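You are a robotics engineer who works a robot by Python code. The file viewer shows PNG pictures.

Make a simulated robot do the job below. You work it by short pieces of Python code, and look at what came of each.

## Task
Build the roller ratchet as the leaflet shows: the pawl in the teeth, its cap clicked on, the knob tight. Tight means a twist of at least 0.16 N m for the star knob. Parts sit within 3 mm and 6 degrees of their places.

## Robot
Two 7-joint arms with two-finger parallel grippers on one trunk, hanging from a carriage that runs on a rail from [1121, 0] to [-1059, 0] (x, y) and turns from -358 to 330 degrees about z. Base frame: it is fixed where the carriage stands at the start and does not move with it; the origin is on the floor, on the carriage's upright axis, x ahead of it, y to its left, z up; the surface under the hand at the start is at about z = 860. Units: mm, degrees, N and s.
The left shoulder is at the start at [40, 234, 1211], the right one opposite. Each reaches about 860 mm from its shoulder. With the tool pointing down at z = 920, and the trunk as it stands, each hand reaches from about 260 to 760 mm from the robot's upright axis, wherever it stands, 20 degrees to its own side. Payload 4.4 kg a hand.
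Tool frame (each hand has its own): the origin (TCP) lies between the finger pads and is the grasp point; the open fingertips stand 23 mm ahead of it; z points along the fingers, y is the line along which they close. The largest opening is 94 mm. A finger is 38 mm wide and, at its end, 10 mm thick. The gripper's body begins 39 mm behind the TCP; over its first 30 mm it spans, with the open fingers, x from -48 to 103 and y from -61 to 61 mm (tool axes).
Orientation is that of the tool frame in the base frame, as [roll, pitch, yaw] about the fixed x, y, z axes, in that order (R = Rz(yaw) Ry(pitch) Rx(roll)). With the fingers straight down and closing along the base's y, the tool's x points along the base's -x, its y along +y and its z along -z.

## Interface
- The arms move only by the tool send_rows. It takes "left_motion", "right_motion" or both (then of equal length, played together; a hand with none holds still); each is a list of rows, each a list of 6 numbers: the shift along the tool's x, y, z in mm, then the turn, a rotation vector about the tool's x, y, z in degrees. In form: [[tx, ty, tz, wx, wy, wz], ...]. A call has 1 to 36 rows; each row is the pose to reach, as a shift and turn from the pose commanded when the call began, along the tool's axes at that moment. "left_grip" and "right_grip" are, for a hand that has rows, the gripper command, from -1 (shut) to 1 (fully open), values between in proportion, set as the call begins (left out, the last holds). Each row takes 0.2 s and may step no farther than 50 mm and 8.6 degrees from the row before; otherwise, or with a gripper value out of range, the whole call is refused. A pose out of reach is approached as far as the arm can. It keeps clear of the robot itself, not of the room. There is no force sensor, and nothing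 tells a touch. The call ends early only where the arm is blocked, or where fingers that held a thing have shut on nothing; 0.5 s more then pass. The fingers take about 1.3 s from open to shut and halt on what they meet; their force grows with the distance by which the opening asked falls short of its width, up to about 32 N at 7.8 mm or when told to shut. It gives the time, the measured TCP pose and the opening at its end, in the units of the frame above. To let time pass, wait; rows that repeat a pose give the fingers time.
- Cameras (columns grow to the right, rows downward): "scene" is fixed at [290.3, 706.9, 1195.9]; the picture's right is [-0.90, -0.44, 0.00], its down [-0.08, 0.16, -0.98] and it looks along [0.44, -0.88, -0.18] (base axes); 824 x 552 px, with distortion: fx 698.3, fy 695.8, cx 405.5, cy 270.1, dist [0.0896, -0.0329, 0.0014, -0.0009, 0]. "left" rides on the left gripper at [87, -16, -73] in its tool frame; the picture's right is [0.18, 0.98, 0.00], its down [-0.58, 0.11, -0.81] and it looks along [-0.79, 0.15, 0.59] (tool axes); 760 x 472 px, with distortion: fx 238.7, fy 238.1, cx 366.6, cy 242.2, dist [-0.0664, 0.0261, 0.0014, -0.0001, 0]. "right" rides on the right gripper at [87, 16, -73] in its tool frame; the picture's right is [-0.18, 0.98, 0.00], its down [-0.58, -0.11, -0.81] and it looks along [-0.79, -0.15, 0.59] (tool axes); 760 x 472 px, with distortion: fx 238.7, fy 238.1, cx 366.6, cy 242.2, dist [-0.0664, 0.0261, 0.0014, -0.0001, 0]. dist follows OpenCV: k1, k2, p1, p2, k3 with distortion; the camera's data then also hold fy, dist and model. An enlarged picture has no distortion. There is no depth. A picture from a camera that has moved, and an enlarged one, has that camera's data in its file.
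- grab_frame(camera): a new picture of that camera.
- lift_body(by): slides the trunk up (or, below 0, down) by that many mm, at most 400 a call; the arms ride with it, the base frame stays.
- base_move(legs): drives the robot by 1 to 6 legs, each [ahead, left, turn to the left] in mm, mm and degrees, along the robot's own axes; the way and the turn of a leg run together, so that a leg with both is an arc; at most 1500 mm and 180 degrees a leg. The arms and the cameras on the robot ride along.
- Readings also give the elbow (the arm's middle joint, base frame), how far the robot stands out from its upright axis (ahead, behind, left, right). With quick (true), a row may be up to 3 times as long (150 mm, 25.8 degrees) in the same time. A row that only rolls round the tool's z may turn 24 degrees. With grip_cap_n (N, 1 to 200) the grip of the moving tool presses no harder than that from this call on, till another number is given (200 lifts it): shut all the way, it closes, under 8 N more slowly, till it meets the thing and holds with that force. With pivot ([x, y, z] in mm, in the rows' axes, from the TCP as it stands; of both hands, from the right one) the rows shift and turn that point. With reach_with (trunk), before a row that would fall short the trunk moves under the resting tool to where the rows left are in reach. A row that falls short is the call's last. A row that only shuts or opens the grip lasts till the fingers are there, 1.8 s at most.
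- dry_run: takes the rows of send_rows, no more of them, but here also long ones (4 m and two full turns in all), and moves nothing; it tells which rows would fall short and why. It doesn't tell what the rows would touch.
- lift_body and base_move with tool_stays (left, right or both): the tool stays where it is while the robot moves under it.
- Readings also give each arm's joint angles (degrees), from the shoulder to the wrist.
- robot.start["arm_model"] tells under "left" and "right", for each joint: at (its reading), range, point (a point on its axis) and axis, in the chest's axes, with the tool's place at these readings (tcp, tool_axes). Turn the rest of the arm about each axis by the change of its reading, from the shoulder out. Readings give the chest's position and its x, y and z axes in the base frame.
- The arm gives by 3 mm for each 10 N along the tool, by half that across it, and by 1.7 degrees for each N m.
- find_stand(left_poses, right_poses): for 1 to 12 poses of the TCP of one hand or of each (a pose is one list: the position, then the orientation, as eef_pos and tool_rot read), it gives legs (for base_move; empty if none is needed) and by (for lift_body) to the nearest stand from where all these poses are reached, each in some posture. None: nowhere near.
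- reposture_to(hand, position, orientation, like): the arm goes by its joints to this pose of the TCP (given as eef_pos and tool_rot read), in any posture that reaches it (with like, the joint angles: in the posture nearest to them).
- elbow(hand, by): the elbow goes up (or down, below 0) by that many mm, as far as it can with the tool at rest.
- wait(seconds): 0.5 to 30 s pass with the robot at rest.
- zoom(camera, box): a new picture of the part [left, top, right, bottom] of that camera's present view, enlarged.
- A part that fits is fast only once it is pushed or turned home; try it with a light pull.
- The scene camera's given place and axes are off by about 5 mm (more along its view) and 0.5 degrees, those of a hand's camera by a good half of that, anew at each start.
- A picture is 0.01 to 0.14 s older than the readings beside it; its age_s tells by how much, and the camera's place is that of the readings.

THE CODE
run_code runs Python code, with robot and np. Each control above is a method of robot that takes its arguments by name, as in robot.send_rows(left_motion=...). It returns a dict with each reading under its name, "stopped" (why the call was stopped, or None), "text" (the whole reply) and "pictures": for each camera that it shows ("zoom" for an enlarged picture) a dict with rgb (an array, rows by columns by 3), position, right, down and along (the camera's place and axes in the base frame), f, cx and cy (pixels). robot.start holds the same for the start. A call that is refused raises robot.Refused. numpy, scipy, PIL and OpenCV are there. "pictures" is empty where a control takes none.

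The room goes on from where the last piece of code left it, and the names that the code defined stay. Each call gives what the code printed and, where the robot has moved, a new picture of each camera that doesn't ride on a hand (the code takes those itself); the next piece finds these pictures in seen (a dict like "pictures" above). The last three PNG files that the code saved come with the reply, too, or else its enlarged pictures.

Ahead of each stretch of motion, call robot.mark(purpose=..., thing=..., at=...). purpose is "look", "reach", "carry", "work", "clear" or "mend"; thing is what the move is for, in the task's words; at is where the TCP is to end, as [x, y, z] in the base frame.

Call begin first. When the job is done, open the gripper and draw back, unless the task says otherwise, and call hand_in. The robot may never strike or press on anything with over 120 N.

Request:
begin()

```text
The code runs in /workdir/runs/start0.
clock: 0.0
left_eef_pos: [622.9, 169.3, 1200.4]
left_tool_rot: [179.9, 0.0, -180.0]
left_gripper_width: 94.3
left_joint angles: [97.9, 26.1, -77.8, 71.3, -88.2, 107.0, -133.8]
left_elbow: [389.9, 370.4, 1268.2]
right_eef_pos: [532.2, -364.1, 1123.8]
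right_tool_rot: [180.0, 0.1, 180.0]
right_gripper_width: 94.1
right_joint angles: [71.4, 53.2, -50.5, 96.6, 80.9, -115.2, 37.5]
right_elbow: [278.7, -519.4, 1153.0]
trunk travel left (down, up): [-588.0, 182.0]
robot x, y, heading: [-0.6, -0.9, -0.1]
stands out: [678.0, 94.0, 450.0, 602.0]
chest position: [-0.2, 0.5, 1211.8]
chest axes: [[1.0, 0.0, 0.0], [0.0, 1.0, 0.0], [0.0, 0.0, 1.0]]
at 0 s; pictures: scene
```

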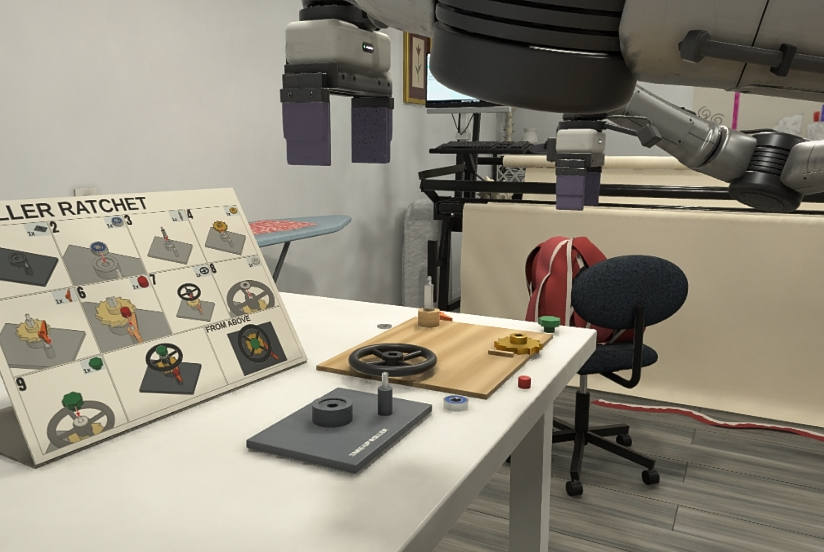

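```python
from PIL import Image
import cv2
print(robot.start.keys())
print(robot.start['arm_model'])
def save(p,name,scale=1):
    im=Image.fromarray(p['rgb'])
    if scale!=1: im=im.resize((int(im.width*scale),int(im.height*scale)),Image.LANCZOS)
    im.save(name)
z=robot.zoom(camera='scene',box=[0,180,320,470])
print(z['text']); print({k:v for k,v in z['pictures']['zoom'].items() if k!='rgb'}, z['pictures']['zoom']['rgb'].shape)
save(z['pictures']['zoom'],'leaf.png')
L0=robot.grab_frame(camera='left')['pictures']['left'];save(L0,'L0.png')
R0=robot.grab_frame(camera='right')['pictures']['right'];save(R0,'R0.png')
print({k:v for k,v in L0.items() if k!='rgb'})
```

```text
dict_keys(['stopped', 'text', 'clock', 'left_eef_pos', 'left_tool_rot', 'left_gripper_width', 'left_joint angles', 'left_elbow', 'right_eef_pos', 'right_tool_rot', 'right_gripper_width', 'right_joint angles', 'right_elbow', 'trunk travel left (down, up)', 'robot x, y, heading', 'stands out', 'chest position', 'chest axes', 'pictures', 'arm_model'])
{'left': {'at': [97.87, 26.09, -77.85, 71.26, -88.17, 107.02, -133.8], 'range': [[-66.0, 170.0], [-23.0, 147.0], [-147.0, 147.0], [2.0, 144.0], [-164.0, 164.0], [-115.0, 115.0], [-172.0, 172.0]], 'point': [[40.0, 161.4, 0.0], [40.0, 234.4, 0.0], [140.0, 283.8, 13.8], [385.6, 371.6, 54.4], [476.9, 321.6, 85.9], [623.4, 168.8, 150.6], [623.4, 168.8, 95.6]], 'axis': [[0.0, -1.0, 0.0], [-0.1369, 0.0, 0.9906], [-0.8896, -0.4398, -0.1229], [0.2255, -0.1891, -0.9557], [-0.6618, 0.6901, -0.2927], [0.7218, 0.6922, -0.0001], [0.0001, 0.0, 1.0]], 'slides': [False, False, False, False, False, False, False], 'tcp': [623.4, 168.8, -11.4], 'tool_axes': [[-1.0, -0.0001, 0.0001], [-0.0001, 1.0, 0.0], [-0.0001, 0.0, -1.0]]}, 'right': {'at': [71.36, 53.21, -50.46, 96.64, 80.89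, -115.17, 37.53], 'range': [[-66.0, 170.0], [-23.0, 147.0], [-147.0, 147.0], [2.0, 144.0], [-164.0, 164.0], [-115.0, 115.0], [-172.0, 172.0]], 'point': [[40.0, -161.4, 0.0], [40.0, -234.3, 0.0], [103.8, -324.3, -21.5], [277.2, -519.8, -59.0], [372.4, -485.6, -19.2], [531.3, -363.6, 75.0], [531.3, -363.6, 20.0]], 'axis': [[0.0, -1.0, 0.0], [-0.3196, 0.0, -0.9475], [0.5675, -0.8008, -0.1914], [-0.2366, -0.3813, 0.8937], [0.7178, 0.5513, 0.4252], [0.6091, -0.7931, 0.0], [0.0, 0.0, -1.0]], 'slides': [False, False, False, False, False, False, False], 'tcp': [531.3, -363.6, -87.0], 'tool_axes': [[-1.0, 0.0001, 0.0], [0.0001, 1.0, 0.0], [0.0, 0.0, -1.0]]}}
1.90 times; it has an f, cx and cy of its own
{'position': array([ 290.3,  706.9, 1195.9]), 'right': array([-0.8967, -0.4426,  0.    ]), 'down': array([-0.0779,  0.1578, -0.9844]), 'along': array([ 0.4357, -0.8827, -0.176 ]), 'f': 1328.0, 'cx': 800.4, 'cy': 171.5, 'age_s': 0.051} (549, 824, 3)
{'position': array([ 537.8,  151.7, 1274. ]), 'right': array([-1.854e-01,  9.827e-01, -7.000e-04]), 'down': array([0.5815, 0.1102, 0.806 ]), 'along': array([ 0.7922,  0.1491, -0.5918]), 'f': 238.7, 'cx': 366.6, 'cy': 242.2, 'fy': 238.1, 'dist': array([-0.0664,  0.0261,  0.0014, -0.0001,  0.    ]), 'model': 'radial', 'age_s': 0.037}
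at 0 s; pictures: leaf.png, L0.png, R0.png
```

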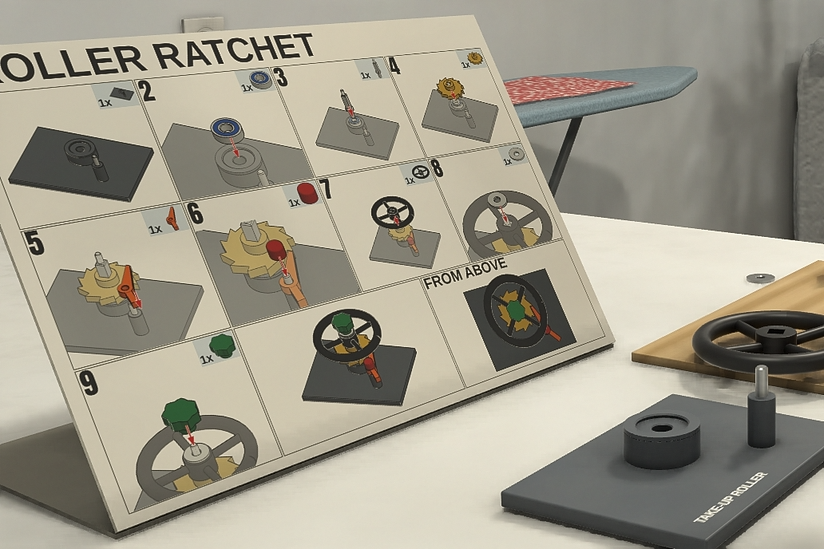

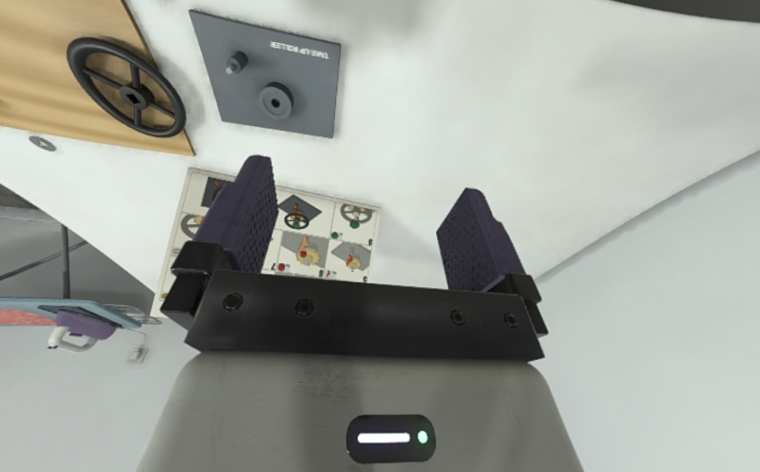

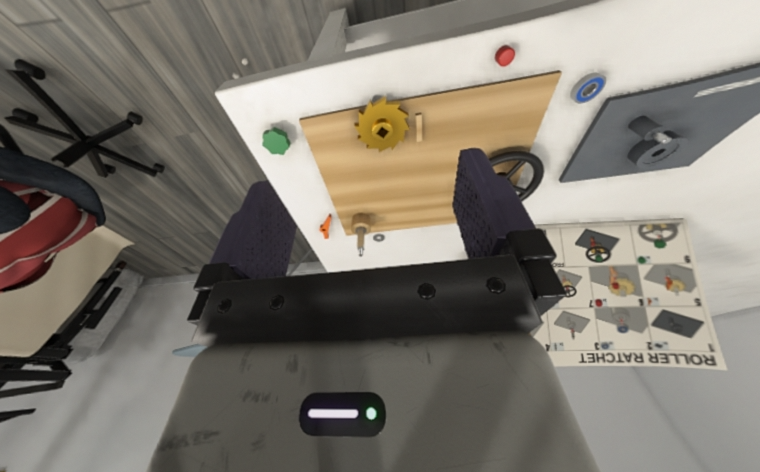

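```python
def zm(cam,box,name=None):
    p=robot.zoom(camera=cam,box=[int(b) for b in box])['pictures']['zoom']
    if name: save(p,name)
    return p
zm('scene',[45,205,195,290],'a.png');zm('scene',[0,275,170,385],'b.png');zm('scene',[150,195,280,325],'c.png')
```

```text
at 0 s; pictures: a.png, b.png, c.png
```

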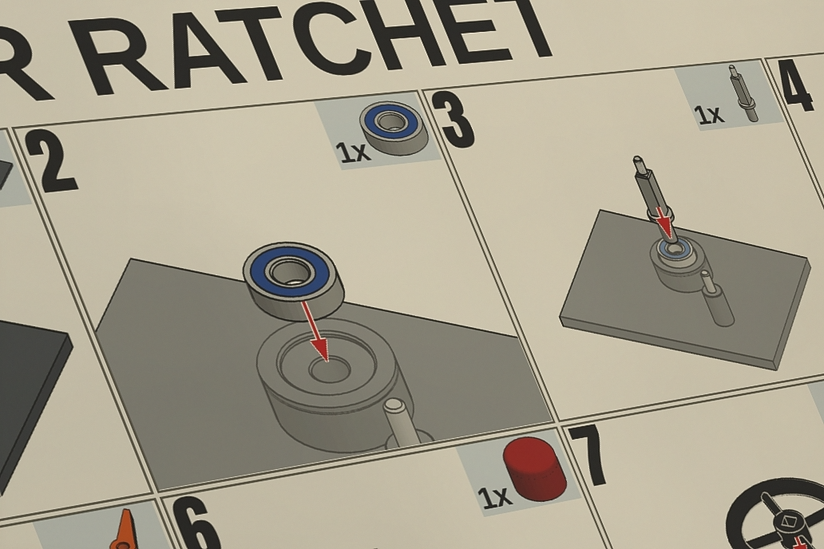

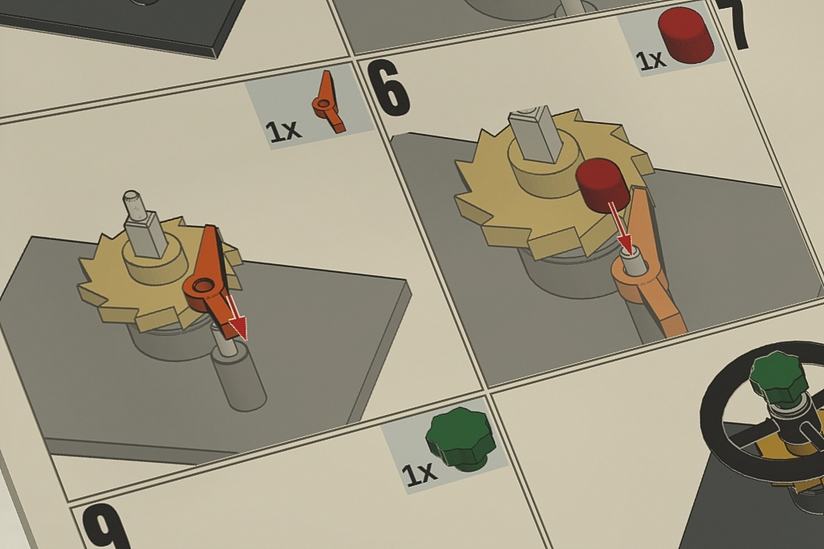

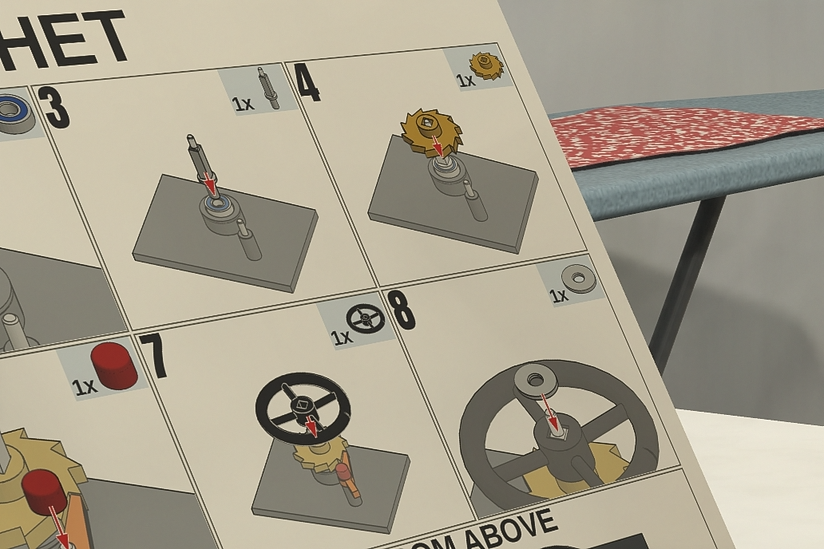

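```python
zm('scene',[200,305,310,385],'a.png');zm('scene',[10,335,220,465],'b.png');zm('scene',[310,260,580,430],'c.png')
```

```text
at 0 s; pictures: a.png, b.png, c.png
```

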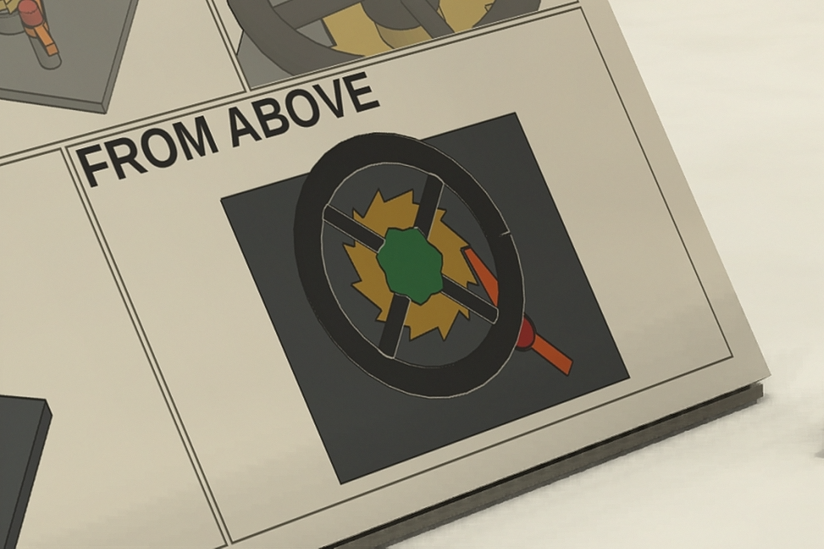

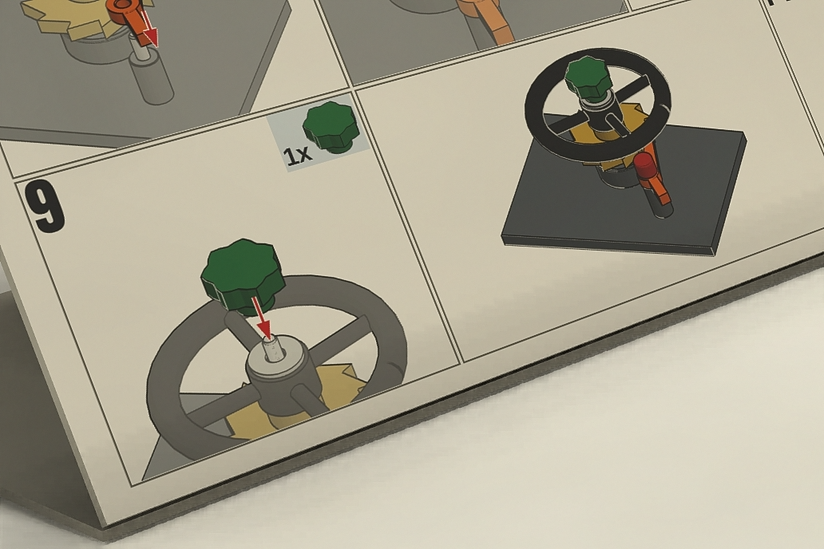

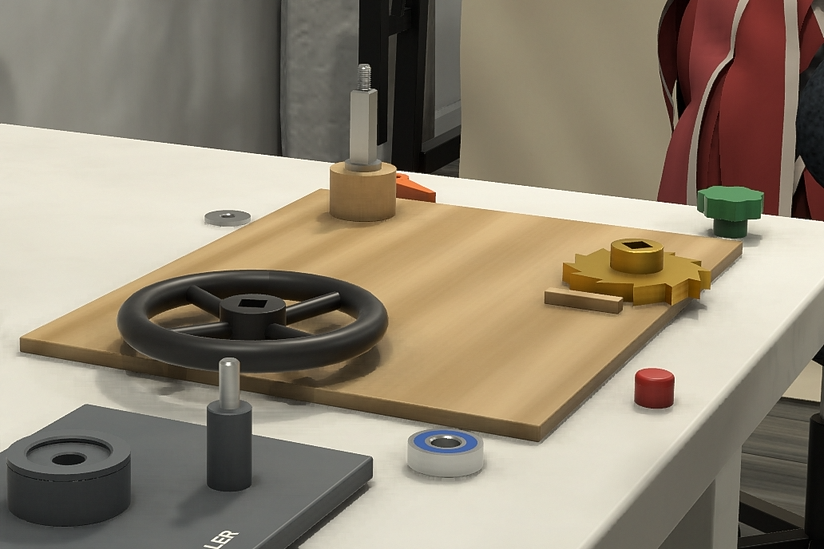

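```python
from scipy.spatial.transform import Rotation as Rot
def ray(p,u,v):
    if 'dist' in p:
        K=np.array([[p['f'],0,p['cx']],[0,p['fy'],p['cy']],[0,0,1]])
        x,y=cv2.undistortPointsIter(np.array([[[u,v]]],float),K,np.array(p['dist']),None,None,(cv2.TERM_CRITERIA_COUNT|cv2.TERM_CRITERIA_EPS,100,1e-10))[0,0]
    else:
        x=(u-p['cx'])/p['f'];y=(v-p['cy'])/p.get('fy',p['f'])
    d=x*np.array(p['right'])+y*np.array(p['down'])+np.array(p['along'])
    return np.array(p['position'],float),d/np.linalg.norm(d)
def atz(p,u,v,z):
    o,d=ray(p,u,v);return o+d*(z-o[2])/d[2]
def proj(p,X):
    X=np.atleast_2d(X)-p['position']
    c=np.stack([X@p['right'],X@p['down'],X@p['along']],1)
    x=c[:,0]/c[:,2];y=c[:,1]/c[:,2]
    if 'dist' in p:
        k1,k2,p1,p2,k3=p['dist'];r2=x*x+y*y;g=1+k1*r2+k2*r2**2+k3*r2**3
        x,y=x*g+2*p1*x*y+p2*(r2+2*x*x),y*g+p1*(r2+2*y*y)+2*p2*x*y
    return np.stack([x*p['f']+p['cx'],y*p.get('fy',p['f'])+p['cy']],1)
def tri(obs):
    A=np.zeros((3,3));b=np.zeros(3);rs=[]
    for p,u,v in obs:
        o,d=ray(p,u,v);M=np.eye(3)-np.outer(d,d);A+=M;b+=M@o;rs.append((o,M))
    X=np.linalg.solve(A,b)
    return X,[round(float(np.linalg.norm(M@(X-o))),2) for o,M in rs]
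np.set_printoptions(precision=2,suppress=True,linewidth=150)
S0=robot.grab_frame(camera='scene')['pictures']['scene']
Sa=zm('scene',[295,360,433,452],'a.png')
La=zm('left',[200,35,330,125],'b.png')
Ra=zm('right',[565,60,725,190],'c.png')
for q in (Sa,La,Ra): print({k:v for k,v in q.items() if k!='rgb'},q['rgb'].shape)
```

```text
{'position': array([ 290.3,  706.9, 1195.9]), 'right': array([-0.9 , -0.44,  0.  ]), 'down': array([-0.08,  0.16, -0.98]), 'along': array([ 0.44, -0.88, -0.18]), 'f': 4186.0, 'cx': 659.1, 'cy': -537.9, 'age_s': 0.051} (549, 824, 3)
{'position': array([ 537.8,  151.7, 1274. ]), 'right': array([-0.19,  0.98, -0.  ]), 'down': array([0.58, 0.11, 0.81]), 'along': array([ 0.79,  0.15, -0.59]), 'f': 1149.6, 'cx': 889.4, 'cy': 1048.8, 'age_s': 0.037} (473, 760, 3)
{'position': array([ 442.9, -348.4, 1198.4]), 'right': array([0.19, 0.98, 0.  ]), 'down': array([ 0.58, -0.11,  0.81]), 'along': array([ 0.79, -0.15, -0.59]), 'f': 818.2, 'cx': -595.0, 'cy': 656.7, 'age_s': 0.025} (473, 760, 3)
at 0 s; pictures: a.png, b.png, c.png
```

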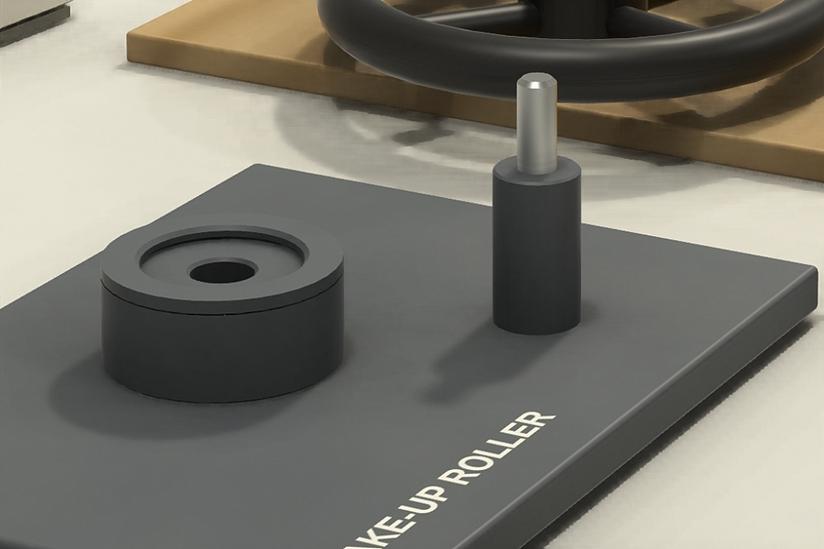

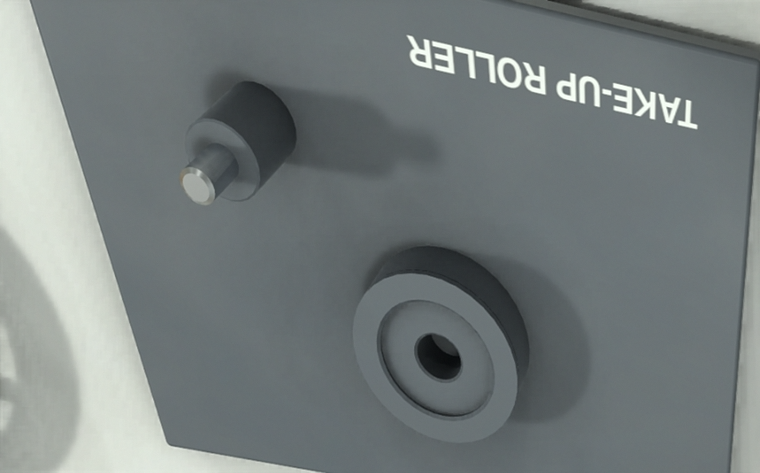

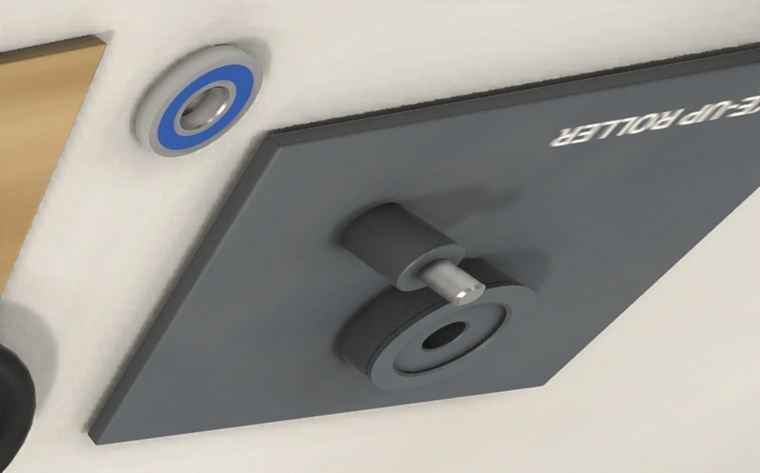

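```python
print('pin top',tri([(Sa,537,77),(La,196,187),(Ra,468,294)]))
print('hous top',tri([(Sa,222,259),(La,436,358),(Ra,452,339)]))
print('hous hole',tri([(Sa,222,270),(La,438,356),(Ra,445,335)]))
print('corner far',tri([(Sa,256,164),(La,169,444),(Ra,97,444)]))
Rb=zm('right',[335,85,445,160],'a.png')
Rc=zm('right',[305,200,405,265],'b.png')
Rd=zm('right',[240,112,320,167],'c.png')
```

```text
pin top (array([671.18,  -4.42, 923.96]), [2.99, 4.18, 3.11])
hous top (array([716.69,  42.21, 894.29]), [2.47, 3.64, 2.69])
hous hole (array([717.02,  41.88, 891.51]), [2.71, 3.99, 3.13])
corner far (array([771.19, -57.18, 873.38]), [2.92, 4.53, 3.2])
at 0 s; pictures: a.png, b.png, c.png
```

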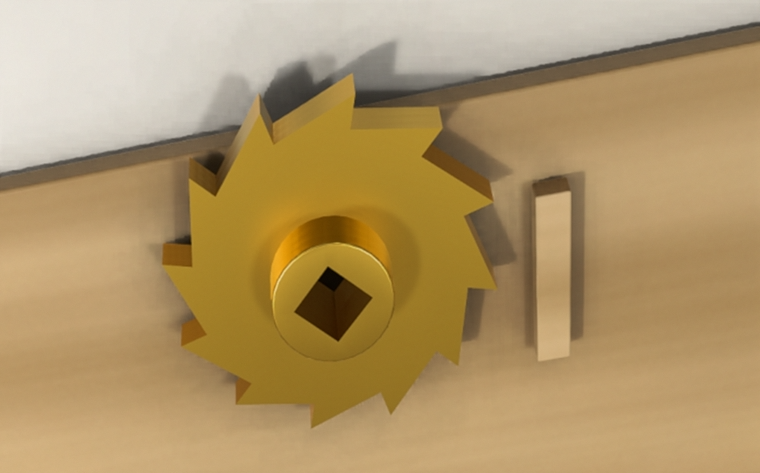

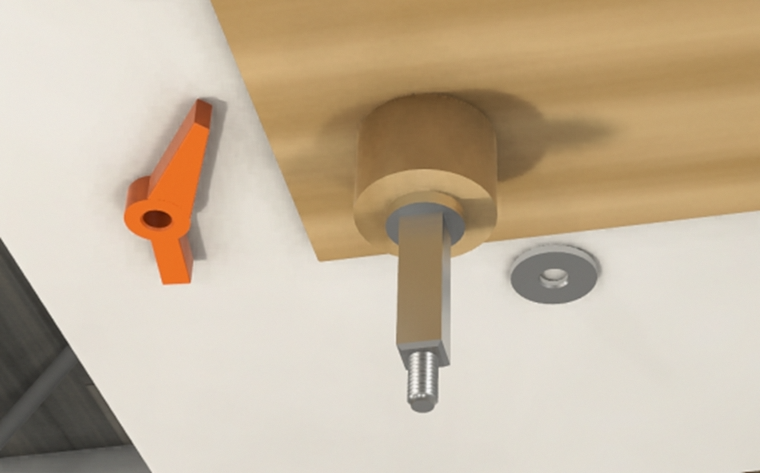

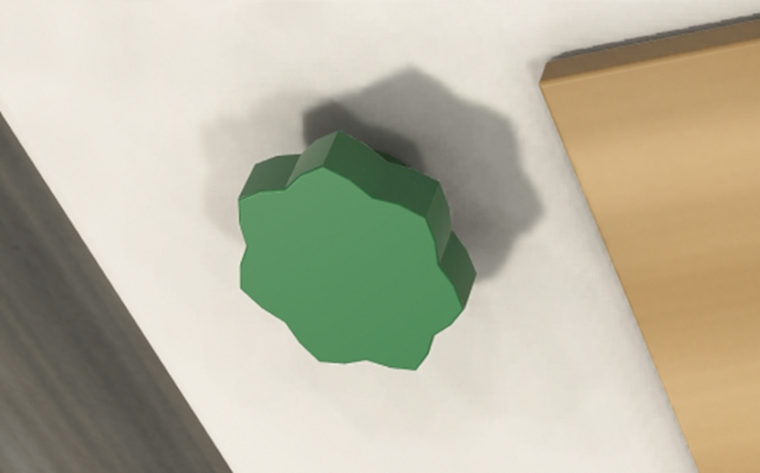

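```python
Sb=zm('scene',[360,265,480,345],'a.png')
Sc=zm('scene',[470,300,590,380],'b.png')
Sd=zm('scene',[430,355,550,435],'c.png')
```

```text
at 0 s; pictures: a.png, b.png, c.png
```

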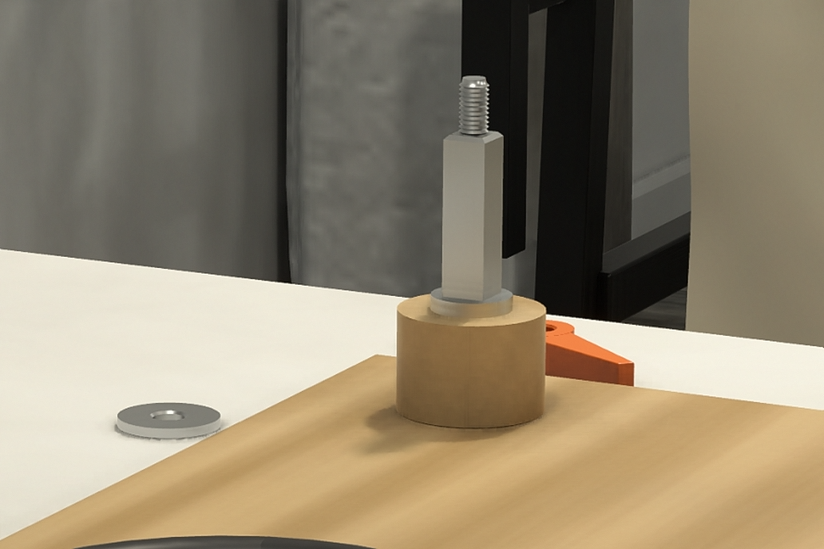

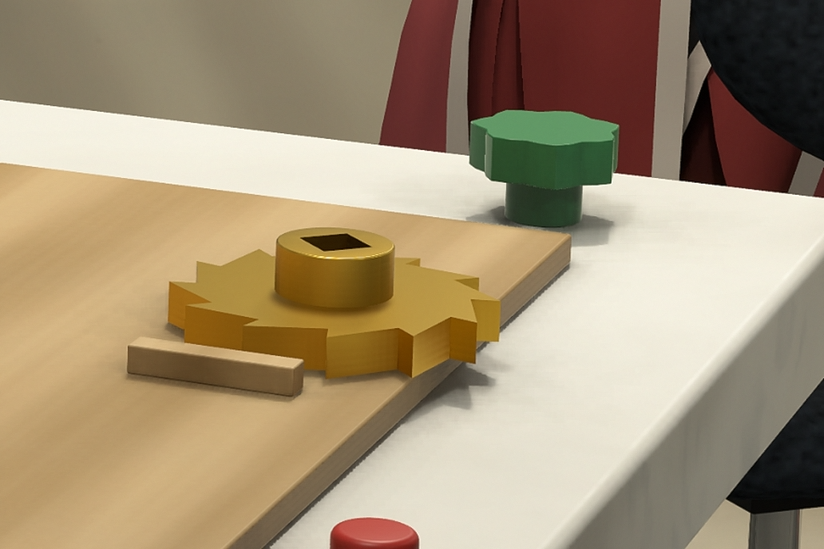

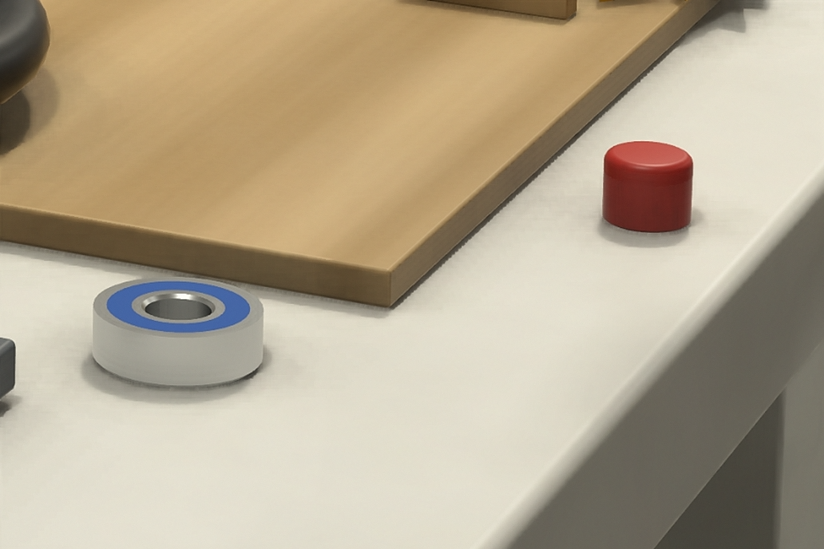

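```python
Se=zm('scene',[335,320,455,400],'a.png')
Lb=zm('left',[20,25,210,165],'b.png')
Re=zm('right',[480,30,620,120],'c.png')
```

```text
at 0 s; pictures: a.png, b.png, c.png
```

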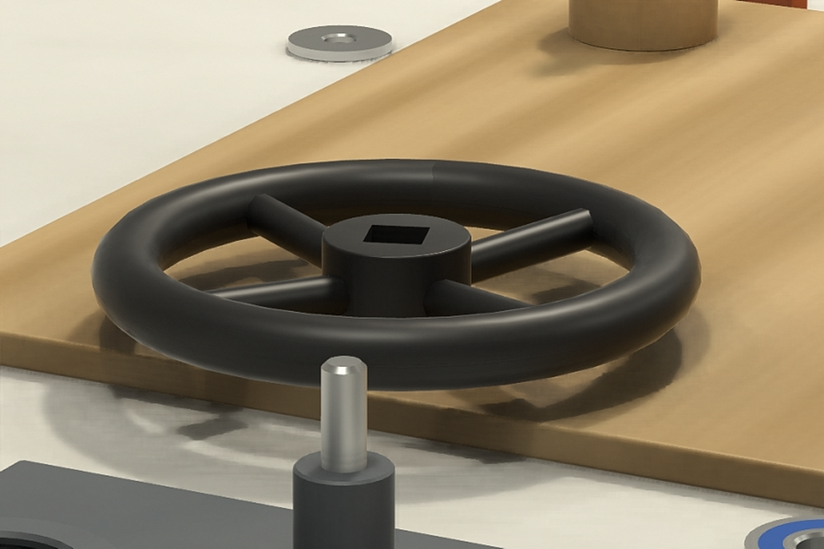

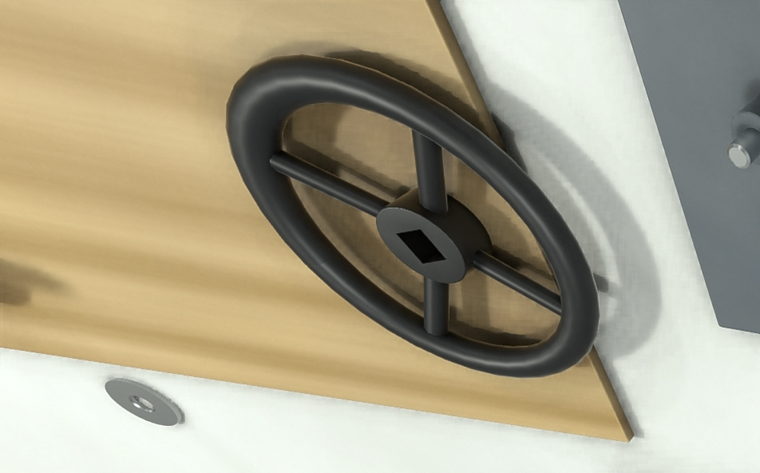

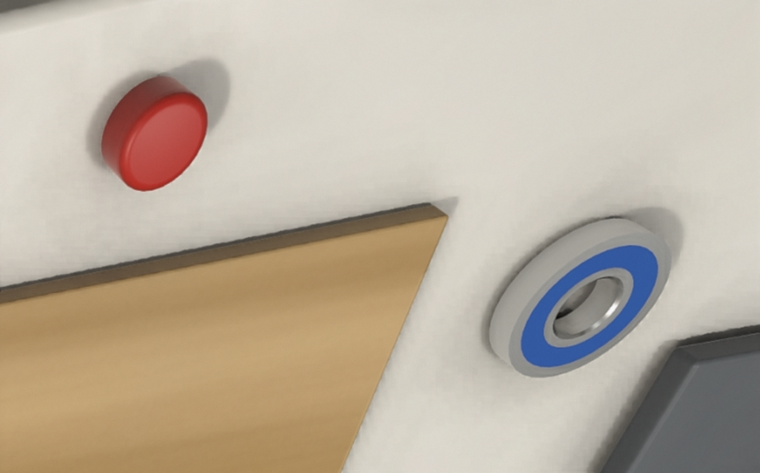

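```python
Rf1=zm('right',[190,170,320,290],'a.png')
Rf2=zm('right',[430,135,560,265],'b.png')
st=robot.start
for k in ['left_eef_pos','left_tool_rot','right_eef_pos','right_tool_rot']: print(k,st[k])
g=robot.grab_frame(camera='right'); print(g.keys()); print(g['text']); 
np.set_printoptions(precision=4); print({k:v for k,v in g['pictures']['right'].items() if k!='rgb'}); np.set_printoptions(precision=2)
```

```text
left_eef_pos [622.9, 169.3, 1200.4]
left_tool_rot [179.9, 0.0, -180.0]
right_eef_pos [532.2, -364.1, 1123.8]
right_tool_rot [180.0, 0.1, 180.0]
dict_keys(['stopped', 'text', 'taken', 'pictures'])
taken
{'position': array([ 442.9, -348.4, 1198.4]), 'right': array([0.1854, 0.9827, 0.0005]), 'down': array([ 0.5813, -0.11  ,  0.8062]), 'along': array([ 0.7923, -0.1492, -0.5916]), 'f': 238.7, 'cx': 366.6, 'cy': 242.2, 'fy': 238.1, 'dist': array([-0.0664,  0.0261,  0.0014, -0.0001,  0.    ]), 'model': 'radial', 'age_s': 0.025}
at 0 s; pictures: a.png, b.png
```

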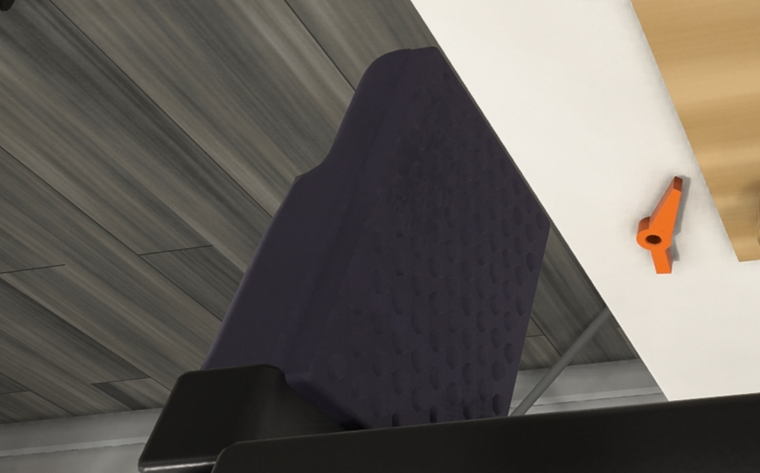

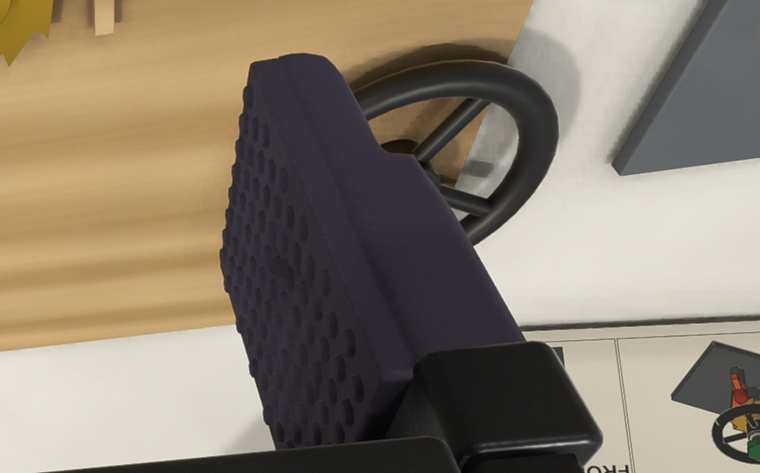

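```python
def Rm(rot): return Rot.from_euler('xyz',rot,degrees=True).as_matrix()
R_t=Rm([180,0,180])
tcp=Rf1['position']-R_t@np.array([87,16,-73])
print(tcp)
for P,s in ((Rf1,-1),(Rf2,1)):
    print(proj(P,[tcp+R_t@np.array([x,s*47.1,23]) for x in (19,-19)]))
from scipy.optimize import least_squares
def corr(p,c):
    q=dict(p);Rr=Rot.from_rotvec(np.radians(c[3:6])).as_matrix()
    q['position']=p['position']+c[:3]
    for k in ('right','down','along'): q[k]=Rr@p[k]
    return q
OB={
'pin':[('s',Sa,537,77),('l',La,196,187),('r',Ra,468,294)],
'htop':[('s',Sa,222,259),('l',La,436,358),('r',Ra,452,339)],
'hhole':[('s',Sa,222,270),('l',La,438,356),('r',Ra,445,335)],
'pc_far':[('s',Sa,256,164),('l',La,169,444),('r',Ra,97,444)],
'pc_near':[('s',Sa,816,267),('r',Ra,277,144)],
'bearing':[('s',Sd,178,306),('r',Re,589,306)],
'cap':[('s',Sd,648,155),('r',Re,164,141)],
'bc_near':[('s',Sd,391,269),('r',Re,447,215)],
'bc_near2':[('s',Sc,571,234),('r',Rd,540,84)],
'bc_far2':[('s',Sb,376,354),('r',Rc,319,261)],
'bc_far':[('s',Sa,127,33),('l',Lb,630,441)],
'washer':[('s',Sb,168,414),('r',Rc,554,277),('l',Lb,143,403)],
'shaft':[('s',Sb,474,78),('r',Rc,423,405)],
'gear':[('s',Sc,335,242),('r',Rb,333,302)],
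'knob':[('s',Sc,545,128),('r',Rd,348,270)],
'pawl':[('s',Sb,545,327),('r',Rc,157,218)],
'hw':[('s',Se,397,235),('l',Lb,421,246)],
}
names=list(OB)
X0=np.array([tri([o[1:] for o in OB[n]])[0] for n in names])
def res(x):
    C={'s':x[:6],'l':x[6:12],'r':x[12:18]};X=x[18:].reshape(-1,3);r=[]
    for n,Xi in zip(names,X):
        for c,p,u,v in OB[n]:
            r+=list((proj(corr(p,C[c]),Xi)[0]-[u,v])/1.5)
    r+=list(x[:3]/4)+list(x[3:6]/.35)+list(x[6:9]/2)+list(x[9:12]/.2)+list(x[12:15]/2)+list(x[15:18]/.2)
    Z=dict(zip(names,X[:,2]))
    r+=[(Z['bc_near']-Z[k])/.2 for k in ('bc_near2','bc_far2','bc_far')]+[(Z['pc_far']-Z['pc_near'])/.3]
    return np.array(r)
sol=least_squares(res,np.r_[np.zeros(18),X0.ravel()])
print(sol.x[:18].reshape(3,6),sol.cost)
P0=dict(zip(names,sol.x[18:].reshape(-1,3)));C0={'s':sol.x[:6],'l':sol.x[6:12],'r':sol.x[12:18]}
for n in names: print(n,P0[n])
```

```text
[ 529.9 -364.4 1125.4]
[[442.35  51.81]
 [559.81 232.11]]
[[256.16  67.41]
 [224.42 273.81]]
[[ 0.6   3.51 -1.8  -0.08  0.24  0.12]
 [-1.67 -1.41 -0.71  0.09  0.21 -0.11]
 [ 1.52  0.53  1.16  0.06 -0.    0.  ]] 10.134882660476148
pin [671.35  -3.52 922.88]
htop [716.92  43.08 892.48]
hhole [717.27  42.76 889.9 ]
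pc_far [771.49 -56.54 871.36]
pc_near [632.81 -56.83 871.19]
bearing [613.95 -89.79 870.13]
cap [ 557.89 -205.2   873.3 ]
bc_near [ 587.14 -132.63  867.92]
bc_near2 [ 586.79 -470.55  867.91]
bc_far2 [ 855.84 -471.61  867.94]
bc_far [ 856.06 -132.12  867.93]
washer [ 884.24 -400.94  863.5 ]
shaft [ 806.09 -426.6   959.03]
gear [ 614.36 -357.26  889.91]
knob [ 604.24 -511.19  884.27]
pawl [ 822.3  -513.11  870.79]
hw [ 747.29 -170.4   889.97]
at 0 s; pictures: none, as the robot has not moved
```

```python
from scipy.ndimage import map_coordinates, gaussian_filter
def circ(c,r,a0=0,a1=360,n=72):
    a=np.radians(np.linspace(a0,a1,n,endpoint=(a1-a0)<360));return np.array(c)+r*np.stack([np.cos(a),np.sin(a),0*a],1)
def edges(p,uv,tn,w,thr=3):
    if '_g' not in p: p['_g']=gaussian_filter(p['rgb'].astype(float),(0.8,0.8,0))
    g=p['_g'];nr=np.stack([-tn[:,1],tn[:,0]],1);nr/=np.linalg.norm(nr,axis=1)[:,None]+1e-9
    t=tn/(np.linalg.norm(tn,axis=1)[:,None]+1e-9)
    s=np.arange(-w,w+.01,.25);pr=0
    for k in (-1.5,0,1.5):
        Q=uv[:,None]+s[None,:,None]*nr[:,None]+k*t[:,None]
        pr=pr+np.stack([map_coordinates(g[...,c],[Q[...,1],Q[...,0]],order=1,mode='nearest') for c in range(3)],-1)/3
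    d=np.linalg.norm(np.gradient(gaussian_filter(pr,(0,2,0)),axis=1),axis=2)*4
    i=d.argmax(1);m=d.max(1)
    E=uv+s[i][:,None]*nr;H,W=g.shape[:2]
    ok=(m>thr)&(i>0)&(i<len(s)-1)&(E[:,0]>2)&(E[:,0]<W-3)&(E[:,1]>2)&(E[:,1]<H-3)
    return E,nr,ok
def fit(model,x0,ws=(8,4,2.5),prior=None,thr=3,verbose=True):
    # model(x)-> list of (picture, Nx3 polyline)
    x=np.array(x0,float)
    for w in ws:
        M=[]
        for p,X in model(x):
            uv=proj(p,X);M.append(edges(p,uv,np.gradient(uv,axis=0),w,thr))
        def r(x):
            o=[(((proj(p,X)-E)*nr).sum(1))[ok] for (p,X),(E,nr,ok) in zip(model(x),M)]
            if prior: o.append(np.array(prior(x),float))
            return np.concatenate(o)
        s=least_squares(r,x,loss='cauchy',f_scale=max(0.6,w/5));x=s.x
    rr=r(x)
    if verbose: print('fit',x,'n',len(rr),'med',round(float(np.median(abs(rr))),2))
    return x
def draw(model,x,p,name,scale=1):
    im=cv2.resize(p['rgb'],None,fx=scale,fy=scale,interpolation=cv2.INTER_CUBIC).copy()
    for q,X in model(x):
        if q['rgb'] is p['rgb']:
            for u,v in proj(q,X): 
                if abs(u)<5000 and abs(v)<5000: cv2.circle(im,(int(round((u+.5)*scale-.5)),int(round((v+.5)*scale-.5))),1,(255,0,255),-1)
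    Image.fromarray(im).save(name)
cS=lambda p:corr(p,C0['s']);cL=lambda p:corr(p,C0['l']);cR=lambda p:corr(p,C0['r'])
def mmpx(p,X): return ((np.array(X)-p['position'])@p['along'])/p['f']
def zat(p,u,v,xy):
    o,d=ray(p,u,v);t=((np.array(xy[:2])-o[:2])@d[:2])/(d[:2]@d[:2]);return (o+t*d)
sa,la,ra,sd,re,sb,rc,sc,rb,rd,se,lb=cS(Sa),cL(La),cR(Ra),cS(Sd),cR(Re),cS(Sb),cR(Rc),cS(Sc),cR(Rb),cR(Rd),cS(Se),cL(Lb)
def wid(p,u0,u1,v,X): return round(float(np.linalg.norm(zat(p,u0,v,X)-zat(p,u1,v,X))),2)
print('housing od',wid(sa,100,344,259,P0['htop']),'seat',wid(sa,136,309,259,P0['htop']),'hole',wid(sa,189,257,270,P0['htop']))
print('post',wid(sa,492,581,170,P0['pin']),'pin',wid(sa,517,557,120,P0['pin']),'post top',zat(sa,537,169,P0['pin']),'post bot',zat(sa,537,318,P0['pin']))
print('bearing',wid(sd,92,264,306,P0['bearing']),wid(sd,146,211,306,P0['bearing']),zat(sd,178,357,P0['bearing']))
print('cap',wid(sd,603,693,180,P0['cap']),zat(sd,648,217,P0['cap']))
X=P0['shaft'];print('shaft stud',wid(sb,459,490,100,X),'sq top',zat(sb,473,133,X),'collar',wid(sb,430,513,296,X),zat(sb,472,296,X),'holder top',zat(sb,472,309,X),'holder bot',zat(sb,471,409,X))
X=P0['washer'];print('washer',wid(sb,116,221,414,X),wid(sb,150,186,414,X),zat(sb,168,426,X))
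X=P0['gear'];print('gear hub',wid(sc,275,395,242,X),zat(sc,335,291,X),'od',wid(sc,168,500,291,X))
X=P0['knob'];print('knob',wid(sc,470,620,128,X),wid(sc,505,582,200,X),zat(sc,544,216,X),zat(sc,544,169,X))
X=P0['hw'];print('hw',wid(se,92,701,275,X),'hub',wid(se,322,471,235,X))
m=lambda x:[(p,circ(x[:3],x[3])) for p in (sa,la,ra)]
x=fit(m,[*P0['htop'],24]);draw(m,x,la,'a.png');draw(m,x,sa,'b.png')
m=lambda x:[(p,circ(x[:3],r)) for p in (sd,re) for r in x[3:5]]
x=fit(m,[*P0['bearing'],13.5,8.7],ws=(4,3,2));draw(m,x,re,'c.png')
print('leaflet',tri([(cS(S0),233,188),(cL(L0),152,318)]),tri([(cS(S0),307,362),(cL(L0),189,167)]),tri([(cS(S0),35,465),(cL(L0),381,207)]))
```

```text
housing od 47.97 seat 34.03 hole 13.39
post 18.0 pin 8.07 post top [671.31  -3.54 903.57] post bot [671.33  -3.53 871.77]
bearing 32.25 12.19 [613.74 -89.88 859.97]
cap 18.13 [ 557.54 -205.31  860.08]
shaft stud 8.23 sq top [ 806.16 -426.57  944.04] collar 22.19 [ 805.98 -426.65  899.57] holder top [ 805.95 -426.66  896.  ] holder bot [ 805.93 -426.67  868.42]
washer 28.47 9.76 [ 884.41 -400.85  860.23]
gear hub 28.12 [ 614.04 -357.36  877.88] od 77.88
knob 38.94 20.05 [ 604.05 -511.24  860.43] [ 604.55 -511.11  873.27]
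hw 130.25 hub 31.95
fit [717.61  42.86 893.02  24.09] n 172 med 0.23
fit [614.44 -89.83 870.08  13.42   8.78] n 288 med 0.36
leaflet (array([1032.67, -167.92, 1127.84]), [3.33, 3.33]) (array([ 891.55, -159.36,  860.33]), [0.02, 0.02]) (array([934.53, 260.96, 864.7 ]), [1.43, 1.43])
at 0 s; pictures: a.png, b.png, c.png
```

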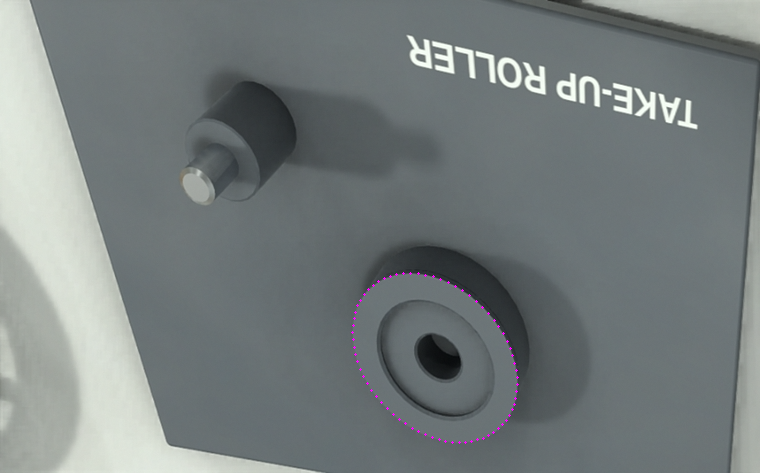

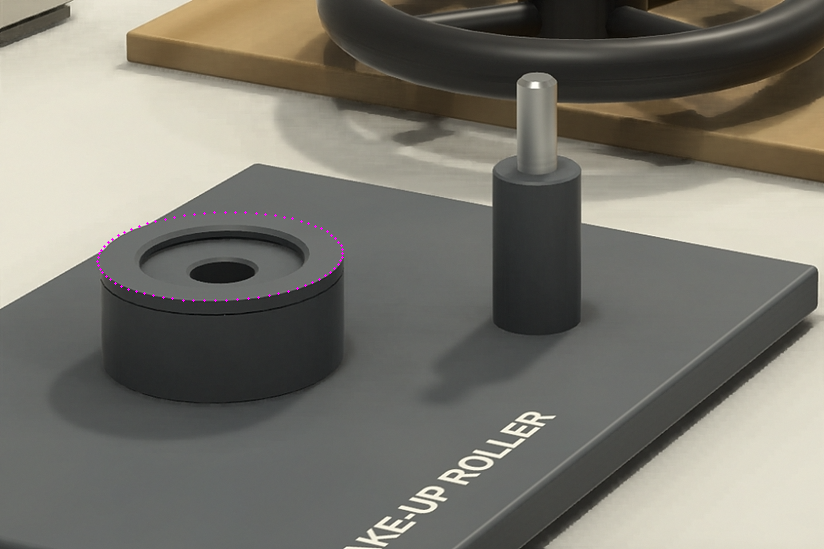

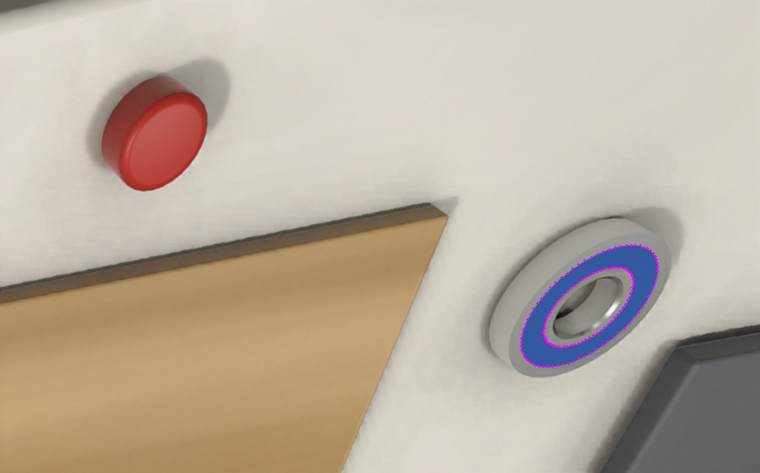

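```python
def ang(v): return float(np.degrees(np.arctan2(v[1],v[0])))
G=np.array([atz(rb,u,v,890) for u,v in [(328,266),(372,298),(338,342),(294,311)]]);gc=G.mean(0)
print('gear sq',gc,[ (round(ang(G[(i+1)%4]-G[i]),1),round(np.linalg.norm(G[(i+1)%4]-G[i]),2)) for i in range(4)])
T=np.array([atz(rb,u,v,878) for u,v in [(495,288),(459,365),(391,414),(311,428),(236,404),(181,346),(163,266),(189,179),(260,115),(354,96),(442,127),(493,201)]])
print('tips',[(round(ang(t-gc),1),round(np.linalg.norm((t-gc)[:2]),1)) for t in T],T.mean(0))
T=np.array([atz(rb,u,v,878) for u,v in [(468,288),(438,352),(381,393),(313,405),(251,384),(207,334),(192,266),(216,196),(273,143),(351,128),(423,156),(465,216)]])
print('roots',[(round(ang(t-gc),1),round(np.linalg.norm((t-gc)[:2]),1)) for t in T])
pc=atz(rc,157,218,870);print('pawl',pc)
for u,v in [(195,122),(209,127),(148,200),(190,213),(164,283),(190,282),(152,240),(178,238),(125,218),(141,218)]:
    q=atz(rc,u,v,870)-pc;print(q[:2],round(ang(q),1),round(np.linalg.norm(q),1))
Q=np.array([atz(rc,u,v,943) for u,v in [(397,344),(443,342),(450,364)]]);print('shaft',Q,ang(Q[1]-Q[0]),ang(Q[2]-Q[1]))
Hh=np.array([atz(lb,u,v,890) for u,v in [(396,234),(420,229),(446,259),(422,264)]])
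print('hw sq',Hh.mean(0),[ (round(ang(Hh[(i+1)%4]-Hh[i]),1),round(np.linalg.norm(Hh[(i+1)%4]-Hh[i]),2)) for i in range(4)])
for u,v in [(276,160),(426,133),(560,306),(436,332)]:
    q=atz(lb,u,v,888)-Hh.mean(0);print('spoke',round(ang(q),1),round(np.linalg.norm(q),1))
print('rim centre z',zat(se,397,275,P0['hw']))
def po(x,y,z,psi): return [x,y,z,180,0,((180+psi+180)%360)-180]
f=robot.find_stand(right_poses=[po(614,-90,886,0),po(806,-427,945,0),po(806,-427,1000,0),po(614,-357,903,45),po(822,-513,885,170),po(822,-513,980,170),po(558,-205,886,0),po(884,-401,883,0),po(884,-401,990,0),po(604,-511,895,0),po(717,43,1020,0),po(671,-3,930,20)])
print(f['text'])
```

```text
gear sq [ 614.89 -357.37  890.  ] [(44.0, np.float64(12.59)), (-44.7, np.float64(12.6)), (-136.2, np.float64(12.78)), (134.5, np.float64(12.54))]
tips [(75.5, np.float64(38.4)), (45.4, np.float64(39.0)), (15.3, np.float64(38.8)), (-15.0, np.float64(38.9)), (-45.0, np.float64(38.8)), (-75.1, np.float64(38.9)), (-104.6, np.float64(38.7)), (-134.8, np.float64(38.9)), (-164.9, np.float64(38.6)), (165.2, np.float64(38.6)), (135.3, np.float64(39.1)), (105.4, np.float64(38.9))] [ 614.86 -357.39  878.  ]
roots [(74.7, np.float64(32.1)), (44.9, np.float64(32.5)), (15.0, np.float64(32.3)), (-15.4, np.float64(32.5)), (-45.0, np.float64(32.3)), (-75.2, np.float64(31.9)), (-105.4, np.float64(32.1)), (-135.4, np.float64(32.0)), (-165.1, np.float64(32.4)), (164.8, np.float64(32.3)), (134.5, np.float64(32.3)), (104.7, np.float64(32.3))]
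pawl [ 823.62 -513.61  870.  ]
[-38.9   24.53] 147.8 46.0
[-36.15  27.78] 142.5 45.6
[-8.61  0.14] 179.1 8.6
[-0.41 10.54] 92.2 10.6
[31.58 -8.48] -15.0 32.7
[32.62 -0.2 ] -0.4 32.6
[ 9.92 -5.  ] -26.8 11.1
[10.47  3.16] 16.8 10.9
[-1.81 -9.5 ] -100.8 9.7
[-0.91 -4.75] -100.8 4.8
shaft [[ 800.67 -432.57  943.  ]
 [ 802.02 -420.66  943.  ]
 [ 812.27 -420.82  943.  ]] 83.51847882838234 -0.8744023322271257
hw sq [ 747.7  -170.55  890.  ] [(109.7, np.float64(12.69)), (19.0, np.float64(12.57)), (-70.0, np.float64(13.06)), (-162.7, np.float64(12.64))]
spoke -121.7 48.8
spoke 150.6 55.0
spoke 69.1 52.1
spoke -23.0 47.6
rim centre z [ 747.28 -170.41  881.02]
legs: [[374.6, 0.1, 0.0]]
by: 100.0
at 0 s; pictures: scene
```

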